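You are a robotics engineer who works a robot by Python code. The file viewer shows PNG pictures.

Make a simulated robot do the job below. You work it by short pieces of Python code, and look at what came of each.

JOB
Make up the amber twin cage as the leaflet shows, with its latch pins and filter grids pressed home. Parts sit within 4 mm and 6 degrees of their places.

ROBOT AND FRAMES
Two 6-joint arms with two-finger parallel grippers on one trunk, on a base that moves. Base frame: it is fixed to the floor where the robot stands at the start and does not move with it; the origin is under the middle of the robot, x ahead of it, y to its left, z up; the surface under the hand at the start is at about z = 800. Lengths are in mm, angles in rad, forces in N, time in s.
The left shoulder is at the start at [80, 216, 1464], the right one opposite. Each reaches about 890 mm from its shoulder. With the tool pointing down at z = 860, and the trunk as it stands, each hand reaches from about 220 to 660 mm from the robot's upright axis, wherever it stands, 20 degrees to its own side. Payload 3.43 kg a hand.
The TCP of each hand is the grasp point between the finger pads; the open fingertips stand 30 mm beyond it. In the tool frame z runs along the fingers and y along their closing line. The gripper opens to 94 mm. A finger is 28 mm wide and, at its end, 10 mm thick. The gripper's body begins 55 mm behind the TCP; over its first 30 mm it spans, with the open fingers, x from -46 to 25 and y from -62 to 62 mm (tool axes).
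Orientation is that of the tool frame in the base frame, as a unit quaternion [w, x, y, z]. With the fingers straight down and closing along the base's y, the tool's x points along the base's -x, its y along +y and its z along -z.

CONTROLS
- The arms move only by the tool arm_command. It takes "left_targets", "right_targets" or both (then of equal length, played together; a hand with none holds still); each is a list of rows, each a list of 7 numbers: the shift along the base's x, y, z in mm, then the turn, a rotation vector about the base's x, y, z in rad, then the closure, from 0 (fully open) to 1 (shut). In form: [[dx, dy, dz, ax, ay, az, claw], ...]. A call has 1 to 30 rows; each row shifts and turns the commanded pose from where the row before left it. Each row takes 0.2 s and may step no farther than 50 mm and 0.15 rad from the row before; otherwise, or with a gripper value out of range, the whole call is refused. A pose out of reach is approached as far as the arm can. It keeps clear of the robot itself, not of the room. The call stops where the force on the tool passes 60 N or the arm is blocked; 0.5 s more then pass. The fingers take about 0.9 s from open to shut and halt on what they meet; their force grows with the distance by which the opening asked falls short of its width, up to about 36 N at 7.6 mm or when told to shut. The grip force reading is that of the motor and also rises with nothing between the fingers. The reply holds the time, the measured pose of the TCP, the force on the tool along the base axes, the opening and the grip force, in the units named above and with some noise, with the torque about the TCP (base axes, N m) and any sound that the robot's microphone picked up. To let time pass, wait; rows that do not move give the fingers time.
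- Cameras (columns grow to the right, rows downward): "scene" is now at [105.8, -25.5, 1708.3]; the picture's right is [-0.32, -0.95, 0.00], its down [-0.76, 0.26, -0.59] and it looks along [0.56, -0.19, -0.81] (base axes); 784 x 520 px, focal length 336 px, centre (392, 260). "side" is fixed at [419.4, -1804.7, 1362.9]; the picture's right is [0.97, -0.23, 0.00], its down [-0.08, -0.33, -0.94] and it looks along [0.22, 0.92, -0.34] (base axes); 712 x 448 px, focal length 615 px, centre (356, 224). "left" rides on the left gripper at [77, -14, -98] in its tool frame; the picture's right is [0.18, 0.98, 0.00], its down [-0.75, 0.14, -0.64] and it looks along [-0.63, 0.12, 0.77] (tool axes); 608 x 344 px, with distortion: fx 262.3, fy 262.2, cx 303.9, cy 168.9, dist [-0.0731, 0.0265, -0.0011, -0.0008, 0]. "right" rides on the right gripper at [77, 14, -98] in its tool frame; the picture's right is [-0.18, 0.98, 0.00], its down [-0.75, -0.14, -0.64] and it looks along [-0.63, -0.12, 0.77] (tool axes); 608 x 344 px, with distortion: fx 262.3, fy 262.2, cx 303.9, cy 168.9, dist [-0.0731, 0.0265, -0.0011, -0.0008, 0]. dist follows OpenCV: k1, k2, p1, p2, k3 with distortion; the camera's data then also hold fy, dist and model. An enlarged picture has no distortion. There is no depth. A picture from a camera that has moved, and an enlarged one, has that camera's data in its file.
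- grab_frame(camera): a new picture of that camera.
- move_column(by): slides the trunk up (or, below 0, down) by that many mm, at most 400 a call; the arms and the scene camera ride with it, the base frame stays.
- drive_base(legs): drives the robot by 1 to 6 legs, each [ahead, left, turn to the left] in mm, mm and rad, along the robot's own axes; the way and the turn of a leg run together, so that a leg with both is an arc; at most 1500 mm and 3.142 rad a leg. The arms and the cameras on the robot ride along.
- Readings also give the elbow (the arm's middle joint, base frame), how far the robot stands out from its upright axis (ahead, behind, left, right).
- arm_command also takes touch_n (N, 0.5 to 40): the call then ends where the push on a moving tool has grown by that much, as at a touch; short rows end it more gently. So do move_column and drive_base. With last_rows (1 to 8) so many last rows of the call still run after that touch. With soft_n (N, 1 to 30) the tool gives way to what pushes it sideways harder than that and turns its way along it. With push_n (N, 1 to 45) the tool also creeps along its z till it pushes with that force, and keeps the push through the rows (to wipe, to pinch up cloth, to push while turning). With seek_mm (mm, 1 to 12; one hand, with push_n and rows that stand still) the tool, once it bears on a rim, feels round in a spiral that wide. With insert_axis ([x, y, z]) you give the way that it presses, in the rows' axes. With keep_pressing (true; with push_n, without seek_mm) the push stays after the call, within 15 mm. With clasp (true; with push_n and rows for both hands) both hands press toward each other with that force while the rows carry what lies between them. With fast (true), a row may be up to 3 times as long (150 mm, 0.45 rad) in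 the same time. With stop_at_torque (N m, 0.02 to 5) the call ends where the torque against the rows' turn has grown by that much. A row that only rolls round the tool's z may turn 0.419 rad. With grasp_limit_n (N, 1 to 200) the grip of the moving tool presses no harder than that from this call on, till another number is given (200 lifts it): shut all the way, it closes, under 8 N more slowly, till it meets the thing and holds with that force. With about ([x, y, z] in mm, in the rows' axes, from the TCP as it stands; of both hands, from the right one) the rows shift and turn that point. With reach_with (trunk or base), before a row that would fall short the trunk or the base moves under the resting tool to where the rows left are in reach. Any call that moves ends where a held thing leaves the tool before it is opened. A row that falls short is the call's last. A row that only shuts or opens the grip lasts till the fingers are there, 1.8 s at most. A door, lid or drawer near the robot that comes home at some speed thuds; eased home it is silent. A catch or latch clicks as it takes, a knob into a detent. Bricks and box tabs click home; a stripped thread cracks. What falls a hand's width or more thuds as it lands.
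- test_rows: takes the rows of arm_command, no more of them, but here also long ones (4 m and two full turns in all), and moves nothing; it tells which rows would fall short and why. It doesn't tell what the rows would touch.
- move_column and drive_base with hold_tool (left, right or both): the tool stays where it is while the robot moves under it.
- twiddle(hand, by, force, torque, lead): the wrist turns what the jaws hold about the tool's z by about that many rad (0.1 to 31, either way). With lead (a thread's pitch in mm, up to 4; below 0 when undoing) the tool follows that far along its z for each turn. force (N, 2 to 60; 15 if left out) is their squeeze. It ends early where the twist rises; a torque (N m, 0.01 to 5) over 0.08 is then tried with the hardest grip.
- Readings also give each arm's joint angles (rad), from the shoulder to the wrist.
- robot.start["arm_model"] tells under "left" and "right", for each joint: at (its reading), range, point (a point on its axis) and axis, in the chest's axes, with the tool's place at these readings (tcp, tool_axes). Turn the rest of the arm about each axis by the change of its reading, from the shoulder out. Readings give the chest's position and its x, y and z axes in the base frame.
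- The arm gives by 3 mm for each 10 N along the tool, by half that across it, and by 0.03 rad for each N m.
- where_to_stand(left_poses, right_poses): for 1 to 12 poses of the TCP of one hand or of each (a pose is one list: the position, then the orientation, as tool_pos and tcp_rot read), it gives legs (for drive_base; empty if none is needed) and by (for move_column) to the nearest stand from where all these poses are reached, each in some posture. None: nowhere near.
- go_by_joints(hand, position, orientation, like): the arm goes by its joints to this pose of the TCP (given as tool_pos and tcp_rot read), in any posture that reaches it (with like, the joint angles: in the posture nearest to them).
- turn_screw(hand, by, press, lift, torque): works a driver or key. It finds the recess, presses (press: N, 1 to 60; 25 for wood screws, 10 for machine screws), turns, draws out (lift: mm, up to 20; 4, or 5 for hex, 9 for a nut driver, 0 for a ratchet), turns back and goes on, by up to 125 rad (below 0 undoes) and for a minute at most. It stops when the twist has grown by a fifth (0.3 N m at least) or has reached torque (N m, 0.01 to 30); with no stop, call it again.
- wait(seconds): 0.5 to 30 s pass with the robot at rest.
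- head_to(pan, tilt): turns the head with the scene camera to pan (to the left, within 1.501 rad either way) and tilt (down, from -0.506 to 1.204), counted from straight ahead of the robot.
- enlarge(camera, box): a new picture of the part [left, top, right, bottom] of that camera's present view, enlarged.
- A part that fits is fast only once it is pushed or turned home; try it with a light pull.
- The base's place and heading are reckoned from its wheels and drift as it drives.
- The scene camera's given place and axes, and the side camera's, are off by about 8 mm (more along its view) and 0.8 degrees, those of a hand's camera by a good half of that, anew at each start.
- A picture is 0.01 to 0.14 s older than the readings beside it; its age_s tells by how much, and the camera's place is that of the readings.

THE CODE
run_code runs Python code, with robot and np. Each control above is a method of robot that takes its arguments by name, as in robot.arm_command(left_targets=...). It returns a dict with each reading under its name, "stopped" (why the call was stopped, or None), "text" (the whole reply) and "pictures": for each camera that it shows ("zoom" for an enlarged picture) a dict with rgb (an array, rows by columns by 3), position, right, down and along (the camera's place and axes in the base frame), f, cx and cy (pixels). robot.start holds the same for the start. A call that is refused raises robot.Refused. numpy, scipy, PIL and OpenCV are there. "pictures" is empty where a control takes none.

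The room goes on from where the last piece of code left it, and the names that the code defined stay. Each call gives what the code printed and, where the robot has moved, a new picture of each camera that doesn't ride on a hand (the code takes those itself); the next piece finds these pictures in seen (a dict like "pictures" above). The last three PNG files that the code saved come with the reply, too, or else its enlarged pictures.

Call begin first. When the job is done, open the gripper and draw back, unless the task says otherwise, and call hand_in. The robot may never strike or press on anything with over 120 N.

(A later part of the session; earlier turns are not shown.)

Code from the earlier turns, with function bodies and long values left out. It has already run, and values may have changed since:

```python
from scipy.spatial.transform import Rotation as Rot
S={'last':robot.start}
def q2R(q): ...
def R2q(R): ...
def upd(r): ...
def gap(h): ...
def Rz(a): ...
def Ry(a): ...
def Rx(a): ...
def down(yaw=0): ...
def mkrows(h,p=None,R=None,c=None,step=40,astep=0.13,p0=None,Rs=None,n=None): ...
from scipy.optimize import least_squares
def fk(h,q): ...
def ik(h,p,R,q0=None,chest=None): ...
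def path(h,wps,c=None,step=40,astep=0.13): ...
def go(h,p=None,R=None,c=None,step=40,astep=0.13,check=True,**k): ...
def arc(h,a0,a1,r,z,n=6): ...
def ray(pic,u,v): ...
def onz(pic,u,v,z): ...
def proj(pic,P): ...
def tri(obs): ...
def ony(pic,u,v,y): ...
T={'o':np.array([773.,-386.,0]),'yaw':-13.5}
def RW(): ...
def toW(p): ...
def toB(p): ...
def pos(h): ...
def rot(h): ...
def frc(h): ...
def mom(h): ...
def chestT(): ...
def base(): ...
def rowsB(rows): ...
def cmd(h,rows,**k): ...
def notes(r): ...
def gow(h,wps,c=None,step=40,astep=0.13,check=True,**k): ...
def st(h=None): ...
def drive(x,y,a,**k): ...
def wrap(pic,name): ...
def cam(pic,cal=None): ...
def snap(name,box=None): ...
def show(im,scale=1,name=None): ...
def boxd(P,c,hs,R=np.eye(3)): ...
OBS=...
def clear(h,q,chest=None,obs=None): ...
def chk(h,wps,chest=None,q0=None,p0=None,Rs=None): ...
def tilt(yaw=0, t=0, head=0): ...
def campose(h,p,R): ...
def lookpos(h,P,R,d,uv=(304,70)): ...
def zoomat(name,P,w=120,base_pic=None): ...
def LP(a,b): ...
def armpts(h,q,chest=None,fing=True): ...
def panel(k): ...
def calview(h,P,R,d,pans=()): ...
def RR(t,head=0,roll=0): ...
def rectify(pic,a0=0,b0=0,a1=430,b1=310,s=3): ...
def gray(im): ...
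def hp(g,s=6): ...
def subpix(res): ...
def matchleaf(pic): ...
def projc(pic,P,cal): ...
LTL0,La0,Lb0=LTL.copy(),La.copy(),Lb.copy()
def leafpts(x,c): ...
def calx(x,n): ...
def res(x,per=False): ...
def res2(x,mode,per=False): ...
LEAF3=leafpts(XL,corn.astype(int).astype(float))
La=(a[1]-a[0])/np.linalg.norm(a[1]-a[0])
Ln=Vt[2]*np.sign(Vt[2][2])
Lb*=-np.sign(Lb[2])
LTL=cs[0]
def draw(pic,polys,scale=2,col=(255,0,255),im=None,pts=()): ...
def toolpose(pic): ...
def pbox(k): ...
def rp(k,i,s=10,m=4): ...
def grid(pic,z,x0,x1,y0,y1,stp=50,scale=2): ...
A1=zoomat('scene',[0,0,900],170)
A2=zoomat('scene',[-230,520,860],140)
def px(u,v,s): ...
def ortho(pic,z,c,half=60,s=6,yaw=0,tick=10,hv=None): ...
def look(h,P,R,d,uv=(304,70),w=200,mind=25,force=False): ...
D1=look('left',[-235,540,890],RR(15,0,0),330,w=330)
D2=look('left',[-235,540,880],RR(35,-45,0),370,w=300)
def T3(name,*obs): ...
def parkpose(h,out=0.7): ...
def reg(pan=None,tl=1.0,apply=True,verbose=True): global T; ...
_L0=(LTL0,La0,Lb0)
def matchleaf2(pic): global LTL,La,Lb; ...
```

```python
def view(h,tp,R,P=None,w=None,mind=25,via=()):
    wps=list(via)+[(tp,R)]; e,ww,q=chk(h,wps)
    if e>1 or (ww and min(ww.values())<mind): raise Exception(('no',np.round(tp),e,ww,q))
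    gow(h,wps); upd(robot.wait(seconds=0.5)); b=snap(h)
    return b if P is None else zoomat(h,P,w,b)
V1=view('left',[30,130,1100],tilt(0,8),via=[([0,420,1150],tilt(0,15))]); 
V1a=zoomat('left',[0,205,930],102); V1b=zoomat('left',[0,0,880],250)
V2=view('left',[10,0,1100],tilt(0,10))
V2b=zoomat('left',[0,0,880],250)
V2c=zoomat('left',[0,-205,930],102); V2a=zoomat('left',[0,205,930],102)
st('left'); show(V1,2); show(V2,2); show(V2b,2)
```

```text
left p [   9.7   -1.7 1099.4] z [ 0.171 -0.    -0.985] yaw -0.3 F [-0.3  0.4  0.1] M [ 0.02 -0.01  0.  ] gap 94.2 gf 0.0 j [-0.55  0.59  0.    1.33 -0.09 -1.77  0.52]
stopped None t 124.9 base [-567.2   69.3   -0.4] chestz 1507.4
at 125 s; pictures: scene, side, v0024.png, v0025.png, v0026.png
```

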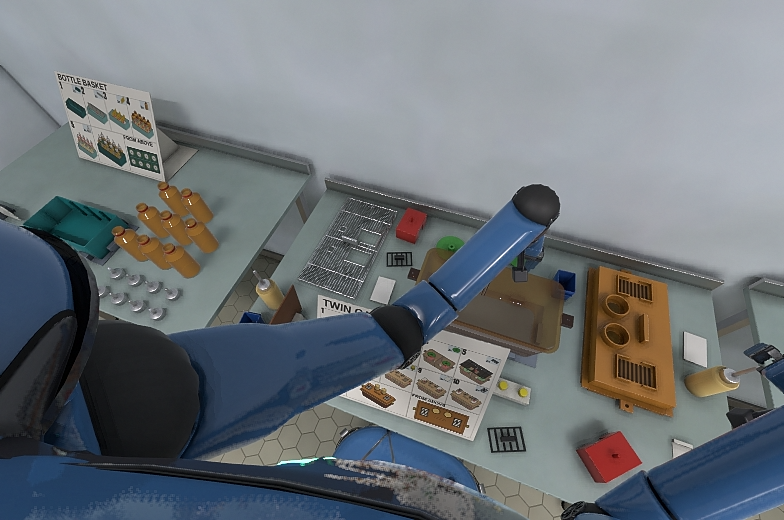

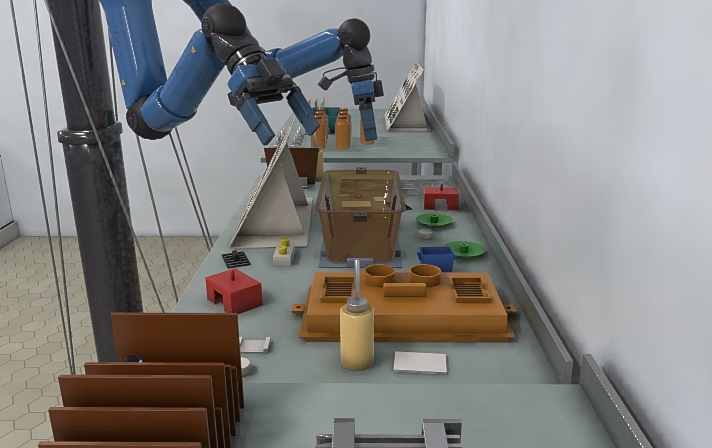

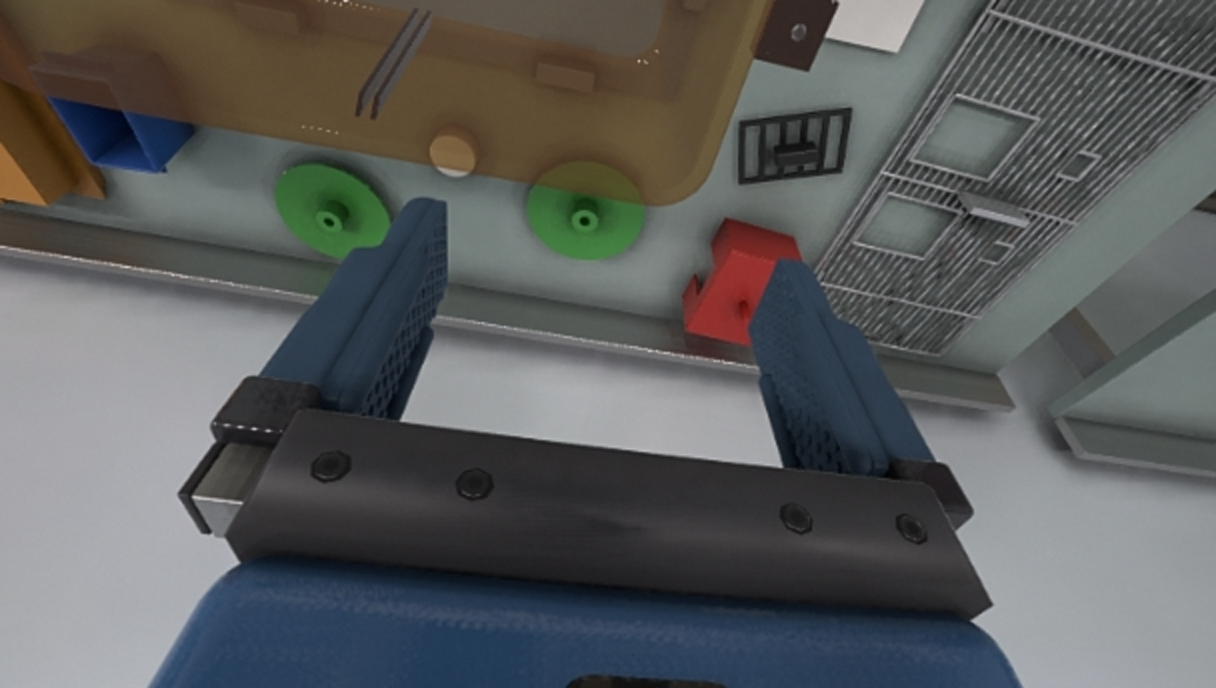

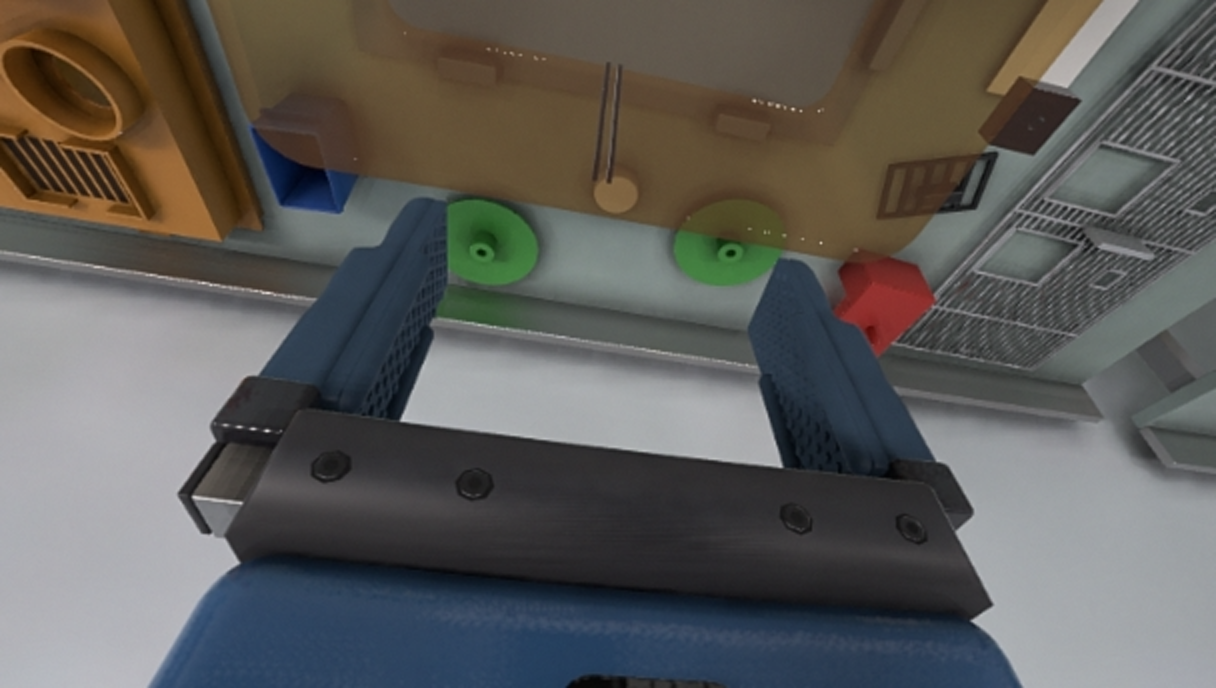

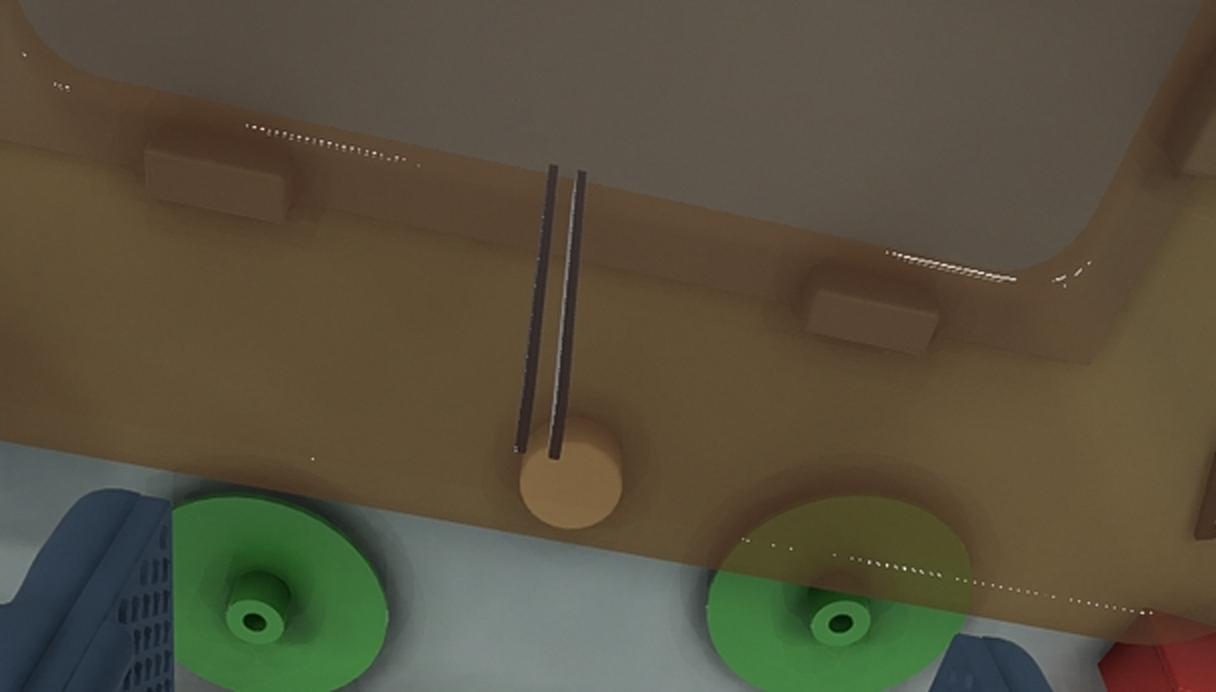

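```python
V3=view('left',[0,-100,1110],tilt(-90,8,-30),via=[([0,0,1110],tilt(-45,10))]); V3c=zoomat('left',[0,-205,930],102)
V4=view('left',[0,30,1110],tilt(-90,6)); V4b=zoomat('left',[0,0,880],330); V4c=zoomat('left',[0,-205,930],102)
V5=view('left',[30,0,1100],tilt(-180,12),via=[([20,0,1110],tilt(-135,10))]); V5b=zoomat('left',[-40,0,880],220)
V6=view('left',[60,170,1100],tilt(-180,12)); V6a=zoomat('left',[0,205,930],102)
st('left'); show(V4b,2); show(V5b,2); show(np.vstack([np.hstack([V1a['rgb'],V6a['rgb']]),np.hstack([V3c['rgb'],V4c['rgb']])]))
```

```text
left p [  58.7  167.7 1101.4] z [ 0.21  -0.001 -0.978] yaw -180.0 F [-0.2 -0.3  0. ] M [0.04 0.01 0.01] gap 94.2 gf 0.1 j [-0.22  0.51  0.    1.47 -0.05 -1.77 -2.93]
stopped None t 136.1 base [-567.2   69.3   -0.4] chestz 1507.9
at 136 s; pictures: scene, side, v0027.png, v0028.png, v0029.png
```

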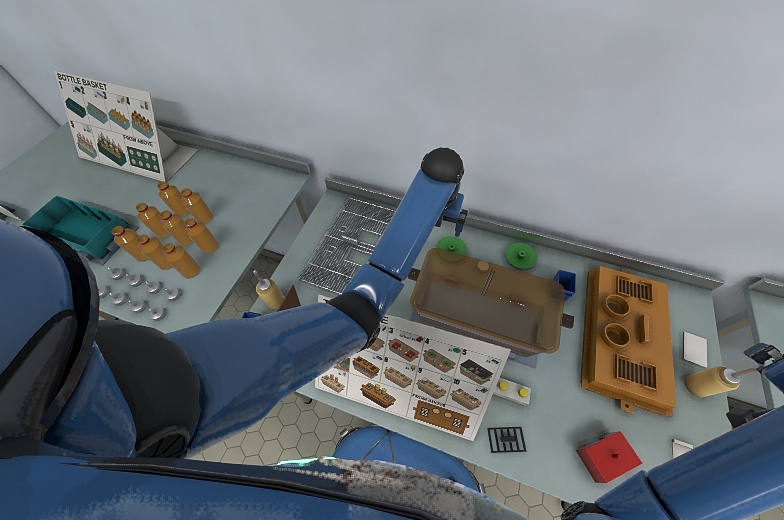

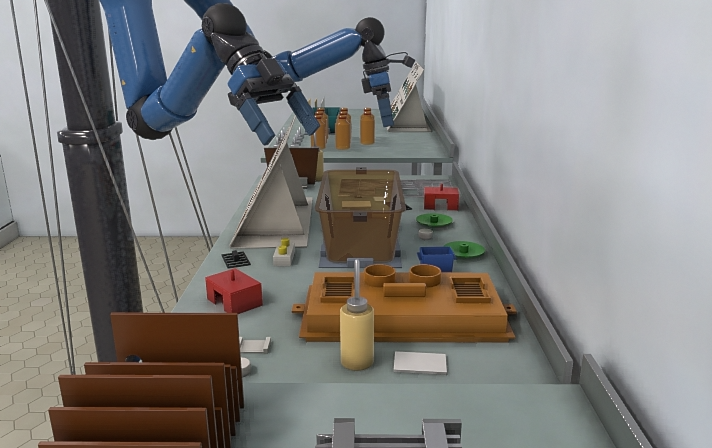

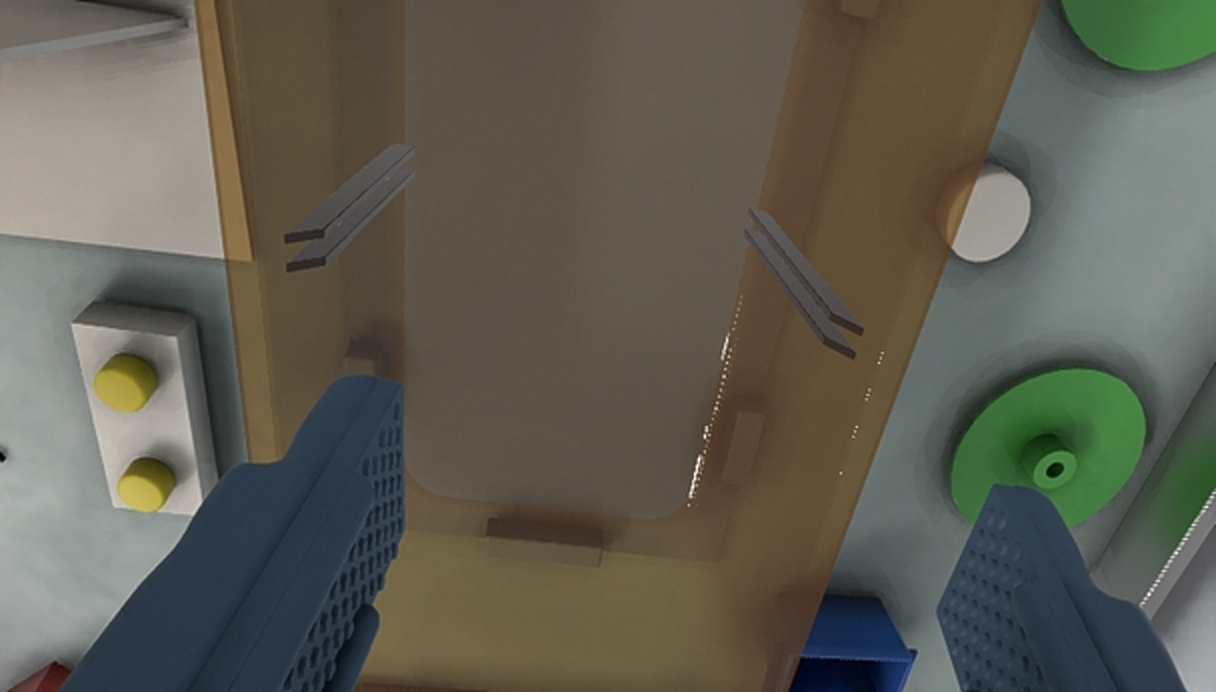

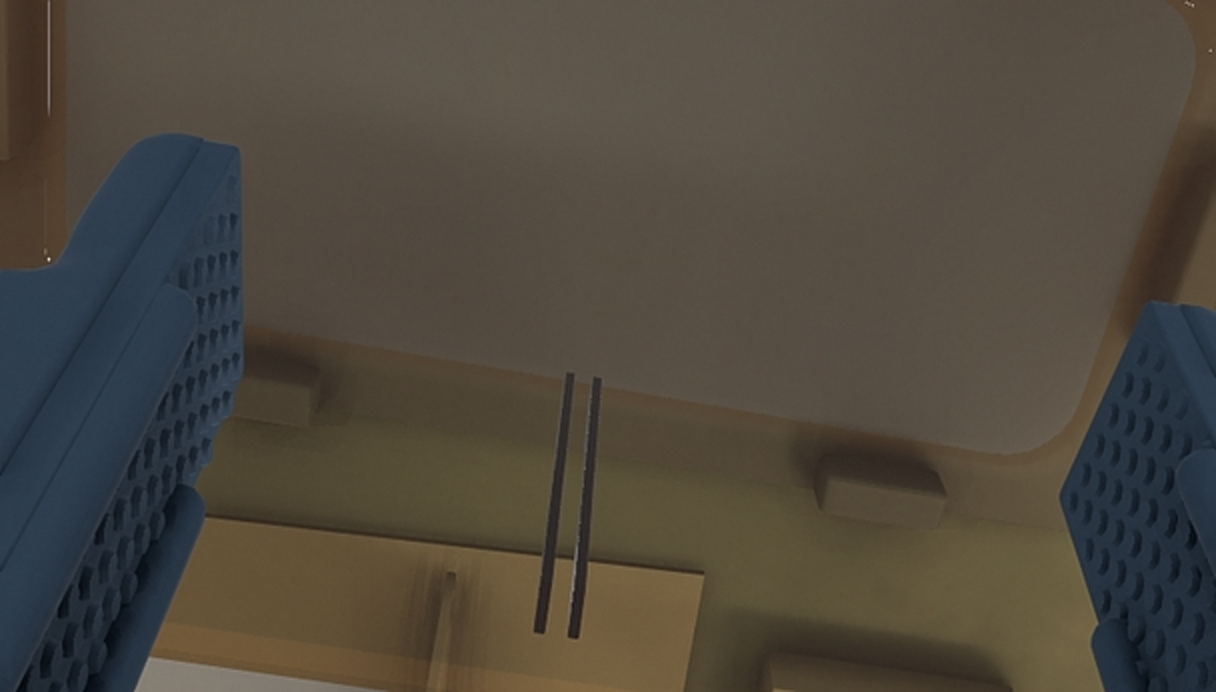

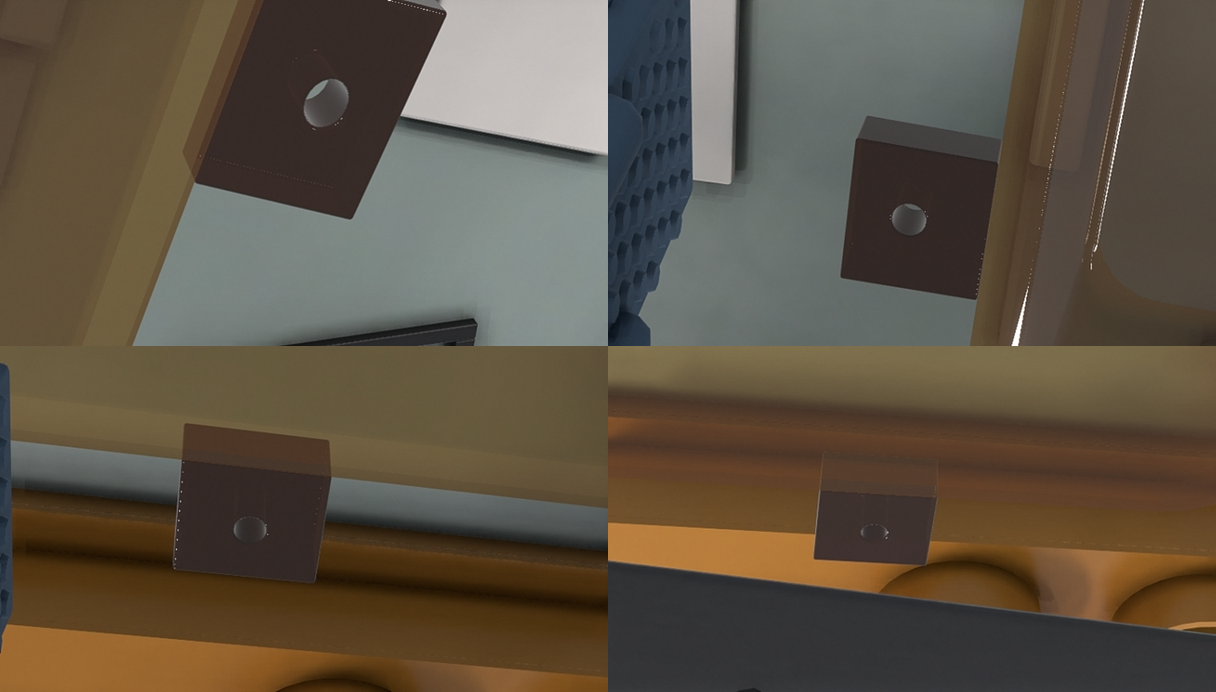

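```python
HL=T3('tabL',(V1a,326,103,1),(V6a,909.5-608,219.5,1),(A1,180,487,2))
HR=T3('tabR',(V3c,250,529.5-346,1),(V4c,874-608,533-346,1),(A1,1428,473,2))
HL2=T3('tabL hand',(V1a,326,103,1),(V6a,909.5-608,219.5,1))
HR2=T3('tabR hand',(V3c,250,529.5-346,1),(V4c,874-608,533-346,1))
T3('back rail top -v',(V2b,520,451,2),(V4b,854,356,2),(A1,788,302,2))
T3('back rail top +v',(V2b,555,458,2),(V4b,862,331,2),(A1,764,302,2))
T3('back rail bot -v',(V2b,553,166,2),(V4b,744,231,2),(A1,764,550,2))
T3('back rail bot +v',(V2b,582,171,2),(V4b,748,212,2),(A1,740,550,2))
T3('front rail top +v',(V5b,540,632,2),(V4b,286,239,2))
T3('front rail top -v',(V5b,573,637,2),(V4b,288,267,2))
T3('front rail bot +v',(V5b,570,374,2),(V4b,413,151,2))
T3('front rail bot -v',(V5b,597,378,2),(V4b,414,173,2))
T3('puck',(V2b,571,484,2),(V4b,987,216,2),(A1,680,331,2))
T3('wheelR',(V2b,254,621,2),(V4b,1055,470,2),(A1,937,163,2))
T3('wheelL',(V2b,840,623,2),(V1,585,221,2),(A1,392,260,2))
show(np.vstack([ortho(V2b,925,[85,0],15,12,tick=5,hv=40),ortho(V5b,925,[-85,0],15,12,tick=5,hv=40)]))
```

```text
tabL [ -5.4 204.3 938.1] [0.37, 0.29, 0.28]
tabR [ -11.9 -201.8  938.2] [0.81, 0.84, 0.17]
tabL hand [ -5.3 204.3 938.7] [0.23, 0.23]
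tabR hand [ -11.8 -202.5  937.5] [0.81, 0.81]
back rail top -v [ 81.1  -4.3 922.6] [0.21, 0.08, 0.22]
back rail top +v [ 81.1   4.3 922.8] [0.3, 0.3, 0.5]
back rail bot -v [ 59.3  -4.5 807. ] [0.39, 0.77, 0.57]
back rail bot +v [ 58.8   4.1 808.2] [0.23, 0.27, 0.07]
front rail top +v [-97.4   7.4 924.3] [0.33, 0.33]
front rail top -v [-97.5  -0.7 924.4] [0.38, 0.38]
front rail bot +v [-76.    7.3 810.9] [0.99, 0.99]
front rail bot -v [-75.8  -0.9 810.7] [0.79, 0.79]
puck [157.9  20.  817.2] [0.26, 1.1, 0.85]
wheelR [240.1 -89.9 821.6] [0.53, 0.41, 0.45]
wheelL [194.5 130.5 822.3] [0.21, 0.42, 0.29]
at 136 s; pictures: v0030.png
```

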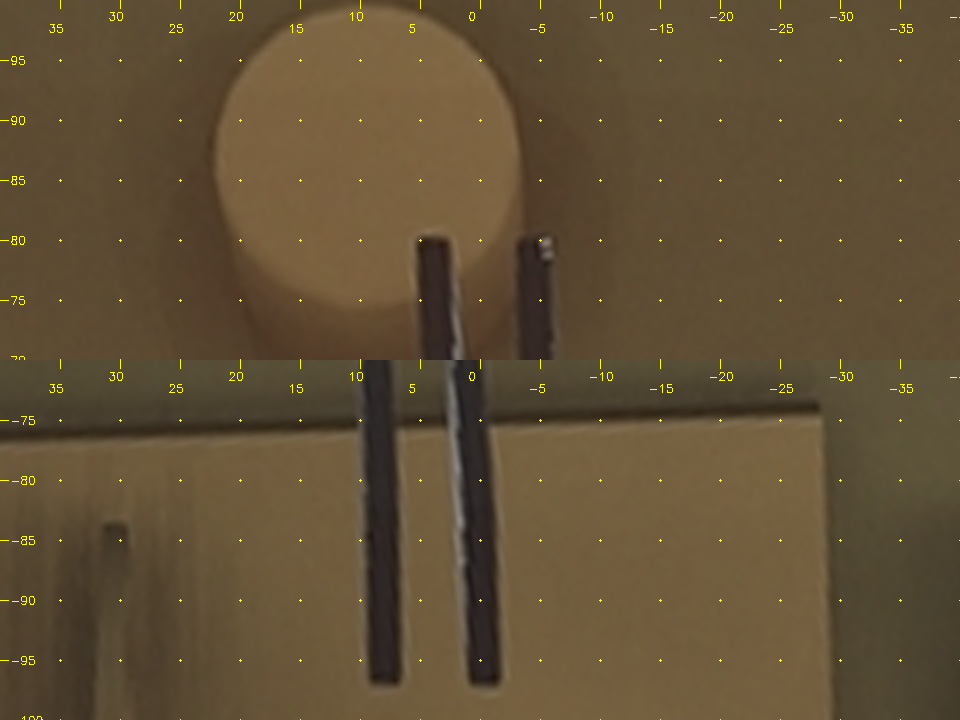

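```python
c0=np.array([-8.4,1.5,0]); a0=-0.95; Rn=Rz(a0)
def nw(p): return (np.array(p,float)-c0)@Rn
for Tt in {id(x):x for x in [A1['T'],T]}.values():
    Tt['o']=Rz(Tt['yaw'])@c0+Tt['o']; Tt['yaw']+=a0
LEAF3=nw(LEAF3); LTL=nw(LTL); La=La@Rn; Lb=Lb@Rn; Ln=Ln@Rn
LTL0=nw(LTL0); La0=La0@Rn; Lb0=Lb0@Rn; _L0=(LTL0,La0,Lb0)
for k,(c,hs,R) in list(OBS.items()): OBS[k]=(nw(c),hs,Rn.T@R)
OBS['tub']=([0,0,872],[100,188,70],np.eye(3))
dF=nw([-320,505.6,932.6]); dB=nw([-140.9,503.5,932.6]); dC=(dF+dB)/2; dyaw=np.degrees(np.arctan2(*(dB-dF)[[1,0]])); print(dC,dyaw)
T3('tabL',(V1a,326,103,1),(V6a,909.5-608,219.5,1),(A1,180,487,2))
print(LP(0,0),LP(427,0),LP(0,308),LP(427,308))
wps=[([40,300,1110],tilt(-110,12)),([-20,470,1110],tilt(-30,12)),([-120,510,1070],tilt(0,5)),([-200,dC[1],1040],down(dyaw))]
print(chk('left',wps)); gow('left',wps); upd(robot.wait(seconds=0.5))
st('left'); p=snap('left',[130,0,480,200]); show(draw(p,[[dF,dB]],2))
```

```text
[-230.35998071  499.2992933   932.6       ] 0.278220974788319
tabL [ -0.4 202.8 938.1] [0.37, 0.29, 0.28]
[-193.63904551  366.44627753 1066.48834297] [-174.35354793  -60.11638389 1067.65687321] [-347.16097302  358.7741839   799.5873187 ] [-327.87547544  -67.78847752  800.75584894]
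(0.0, {'botL': 25}, array([ 0.66,  0.06,  0.  ,  1.94, -0.  , -1.99, -0.67]))
left p [-198.4  500.9 1039.6] z [ 0.002 -0.004 -1.   ] yaw 0.1 F [ 0.4  0.  -0.3] M [-0.   -0.02  0.02] gap 94.2 gf 0.1 j [ 0.67  0.06  0.    1.93  0.01 -1.99 -0.68]
stopped None t 142.8 base [-559.9   58.5    0.5] chestz 1508.1
at 143 s; pictures: scene, side, v0031.png
```

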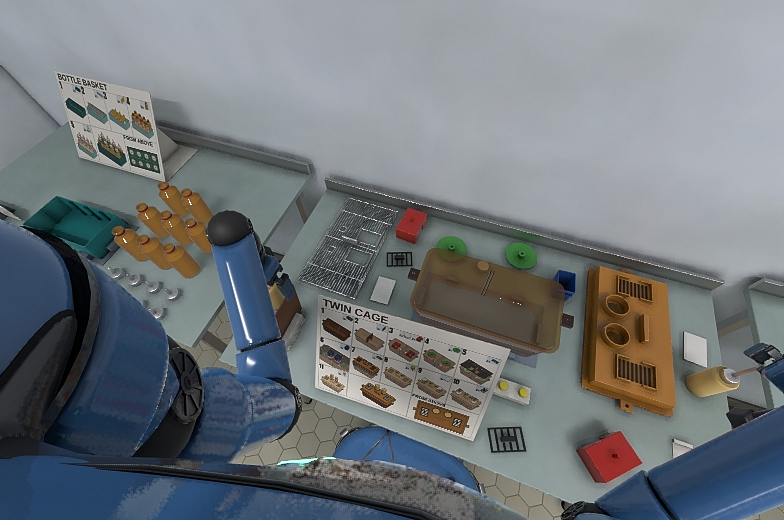

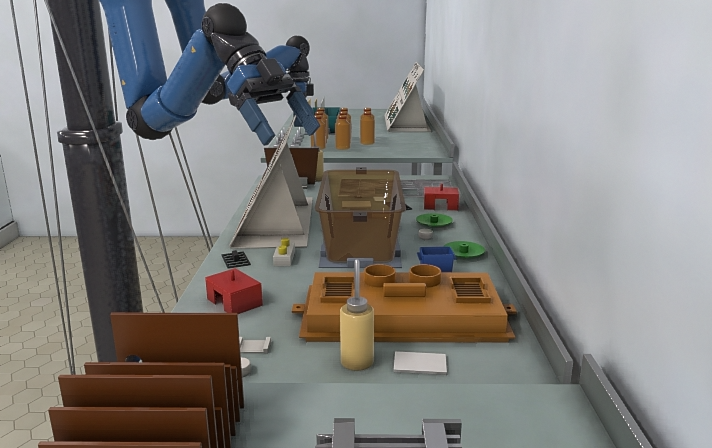

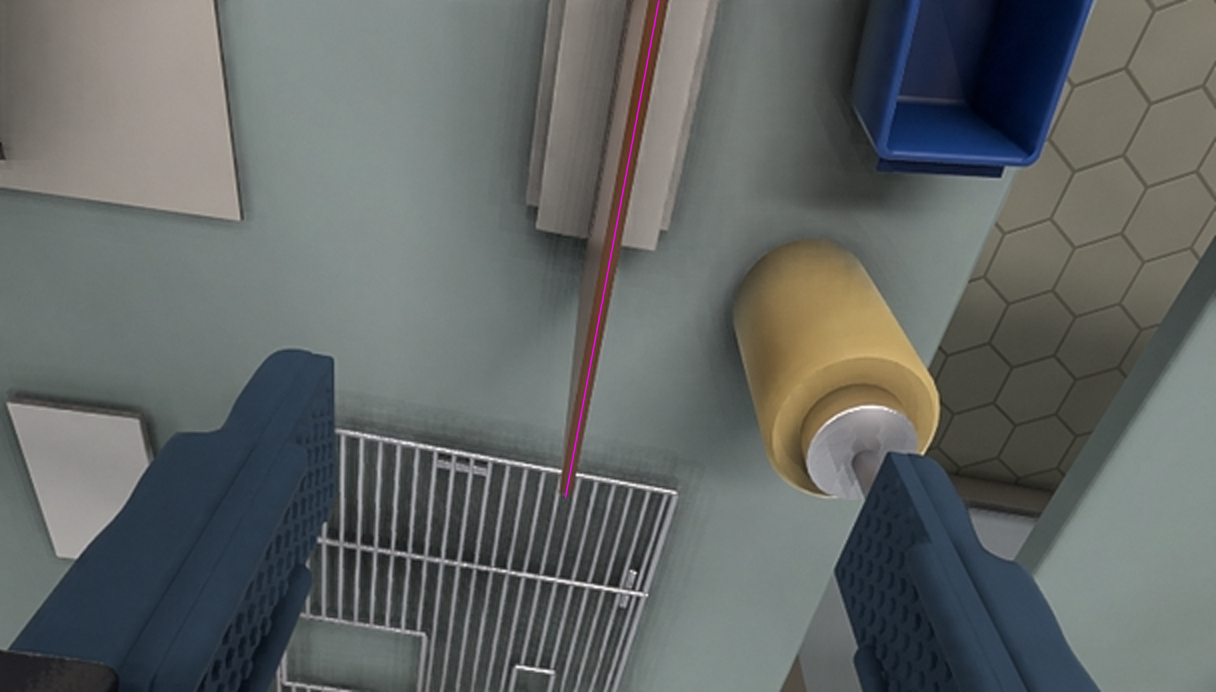

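```python
def grip(h,c,n=1,**k):
    return cmd(h,[[0,0,0,0,0,0,float(c)]]*n,**k)
def opening(h,mm,**k): return grip(h,float(np.clip(1-mm/94.,0,1)),**k)
def aerr(h,R): return np.degrees(Rot.from_matrix(R@rot(h).T).as_rotvec())
def fine(h,p,R=None,tol=0.45,atol=0.2,n=4,**k):
    R=rot(h) if R is None else R
    for i in range(n):
        e=np.array(p,float)-pos(h); a=aerr(h,R)
        if np.linalg.norm(e)<tol and np.linalg.norm(a)<atol: break
        r=cmd(h,mkrows(h,p,R,step=30),**k)
        if r['stopped']: break
    print('fine err',(np.array(p,float)-pos(h)).round(2),aerr(h,R).round(2),'n',i)
def rest(h=None,s=0.5):
    upd(robot.wait(seconds=s))
    if h: return frc(h)
opening('left',30)
go('left',[dC[0],dC[1],985],down(dyaw)); fine('left',[dC[0],dC[1],985],down(dyaw))
F0=rest('left'); print(F0)
go('left',[dC[0],dC[1],912],down(dyaw),touch_n=6); fine('left',[dC[0],dC[1],912],down(dyaw))
st('left')
grip('left',1); rest(); st('left')
show(snap('left'),2)
```

```text
fine err [-0.56  0.94  0.  ] [0.44 0.17 0.17] n 3
[-0.45605001 -0.6340492   0.3       ]
fine err [-0.72 -0.03 -0.8 ] [-0.08 -0.24 -0.41] n 3
left p [-229.6  499.3  912.8] z [-0.004  0.001 -1.   ] yaw 0.7 F [0.1 0.5 0.5] M [-0.01  0.02  0.03] gap 29.7 gf 0.0 j [ 0.72 -0.04  0.    1.65 -0.   -1.61 -0.72]
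stopped None t 153.8 base [-559.9   58.5    0.5] chestz 1509.0
left p [-229.5  499.2  912.4] z [-0.006  0.001 -1.   ] yaw 0.6 F [-0.  -0.7  0.4] M [-0.04 -0.01 -0.04] gap 7.7 gf 36.0 j [ 0.72 -0.04  0.    1.64 -0.   -1.6  -0.72]
stopped None t 155.0 base [-559.9   58.5    0.5] chestz 1509.0
at 155 s; pictures: scene, side, v0032.png
```

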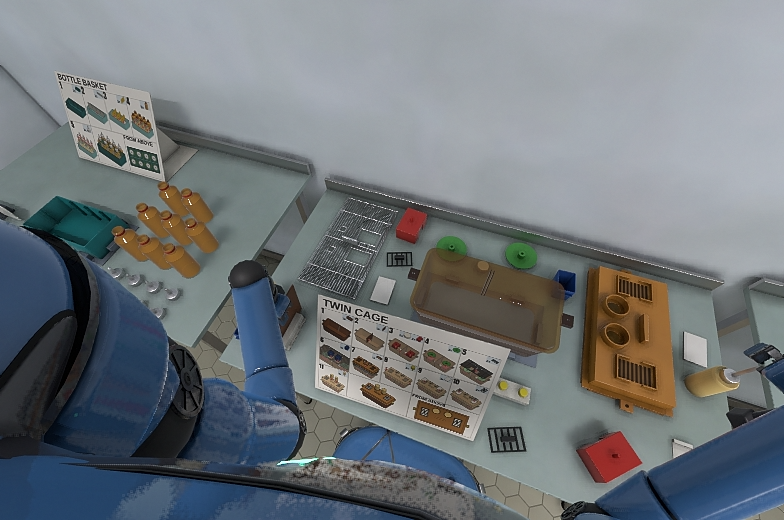

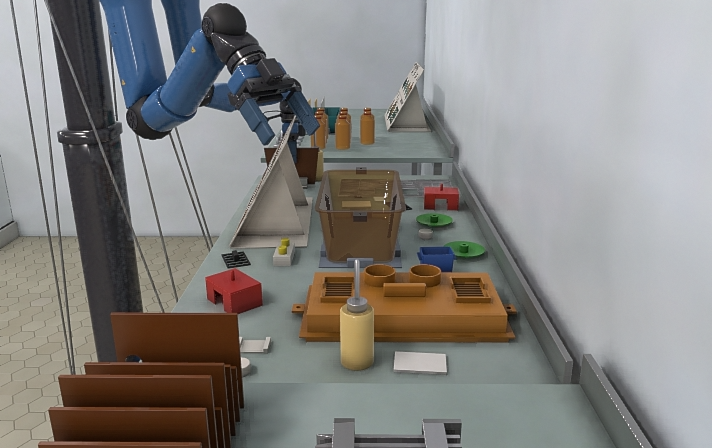

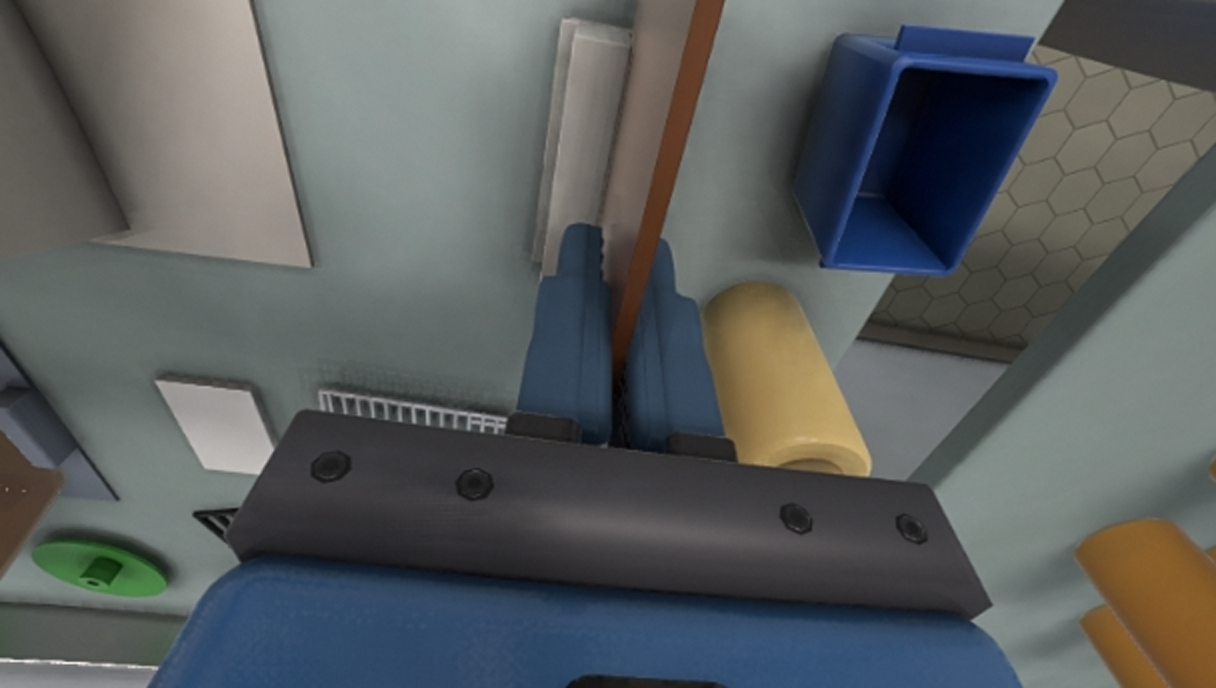

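```python
G={'p':pos('left'),'R':rot('left')}
go('left',pos('left')+[0,0,45],None,step=15,touch_n=10); rest(); st('left')
go('left',pos('left')+[0,0,60],None,step=25); rest(); st('left')
del OBS['div']
show(snap('left'),2)
a=zoomat('side',pos('left')-[0,0,40],120); show(a,1.5)
```

```text
left p [-229.   500.7  956.9] z [-0.006  0.001 -1.   ] yaw 0.7 F [-0.2 -0.4 -0.2] M [ 0.   -0.02 -0.04] gap 7.7 gf 36.0 j [ 0.72 -0.04  0.    1.79 -0.   -1.74 -0.72]
stopped None t 157.7 base [-559.9   58.5    0.5] chestz 1509.0
left p [-229.1  498.9 1018.5] z [-0.006  0.001 -1.   ] yaw 0.7 F [-0.6  0.3 -1.4] M [ 0.   -0.05  0.02] gap 7.7 gf 36.3 j [ 0.71 -0.02  0.    1.95 -0.   -1.94 -0.72]
stopped None t 159.2 base [-559.9   58.5    0.5] chestz 1509.0
at 159 s; pictures: scene, side, v0033.png, v0034.png
```

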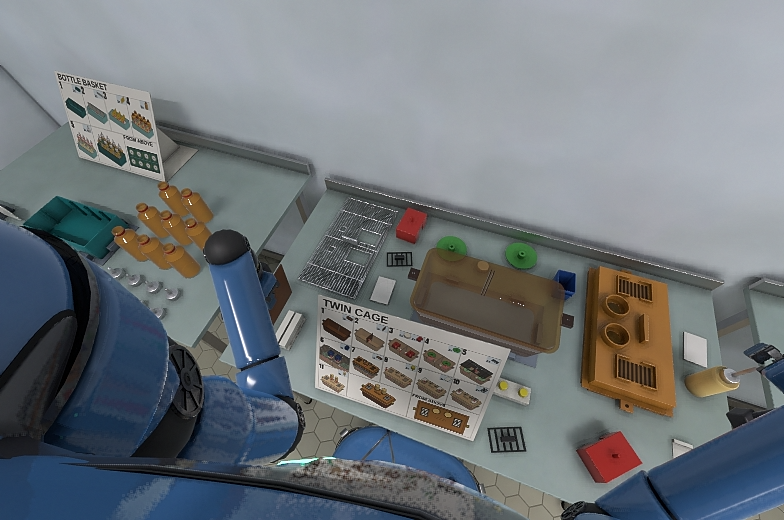

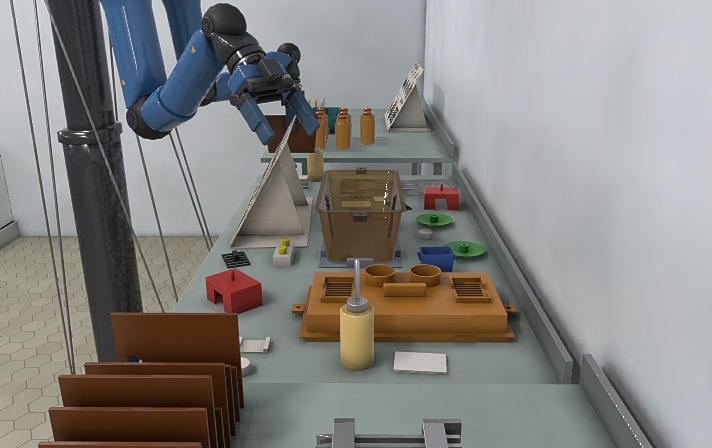

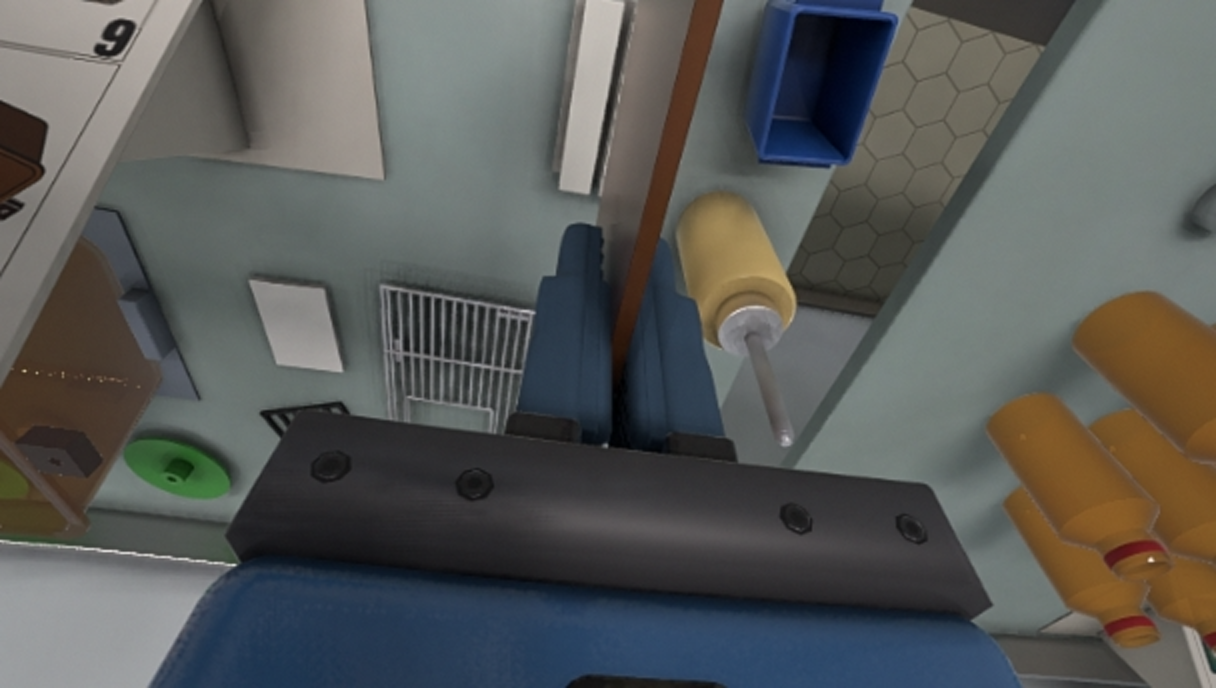

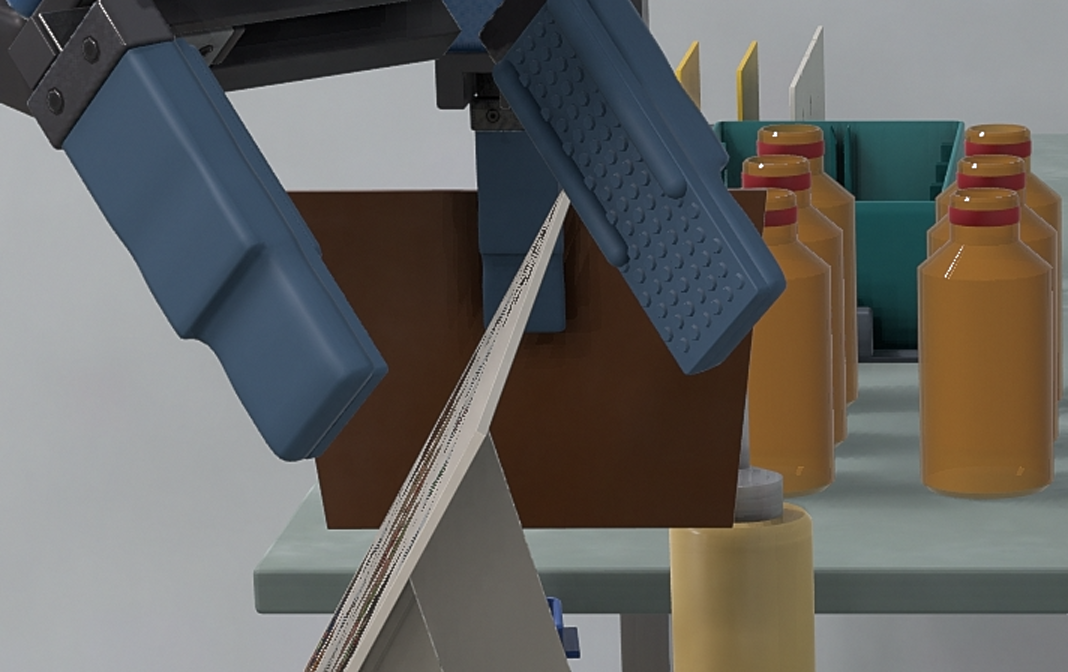

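```python
Rd=Ry(0.3)@down(0); print(Rd[:,2])
off=G['p']-dC; print(off)
wps=[([-100,499,1040],Rd),([10,470,1072],Rd),([10,250,1072],Rd),([off[0],0,1072],Rd)]
print(chk('left',wps)); gow('left',wps,step=30)
go('left',[off[0],0,1000],Rd,step=25,touch_n=5); fine('left',[off[0],0,990],Rd); rest(); st('left')
b=snap('left'); show(b,2)
upd(robot.head_to(pan=-0.1,tilt=1.0))
a=zoomat('scene',[0,0,900],130); show(a,1.5)
a=zoomat('side',[0,0,900],120); show(a,1.5)
```

```text
[-0.00523596  0.         -0.99998629]
[  0.87058503  -0.13382304 -20.2       ]
(0.0, {'botL': 10}, array([-0.52,  0.62,  0.  ,  1.2 ,  0.  , -1.82,  0.51]))
fine err [0.52 0.56 0.  ] [-0.33  0.14  0.24] n 3
left p [  0.2  -0.6 990. ] z [-0.     0.002 -1.   ] yaw -0.4 F [ 0.  -0.5 -1.5] M [-0.04  0.02 -0.05] gap 7.7 gf 36.2 j [-0.53  0.61  0.    0.96 -0.   -1.57  0.51]
stopped None t 171.3 base [-559.9   58.5    0.5] chestz 1508.9
at 173 s; pictures: scene, side, v0035.png, v0036.png, v0037.png
```

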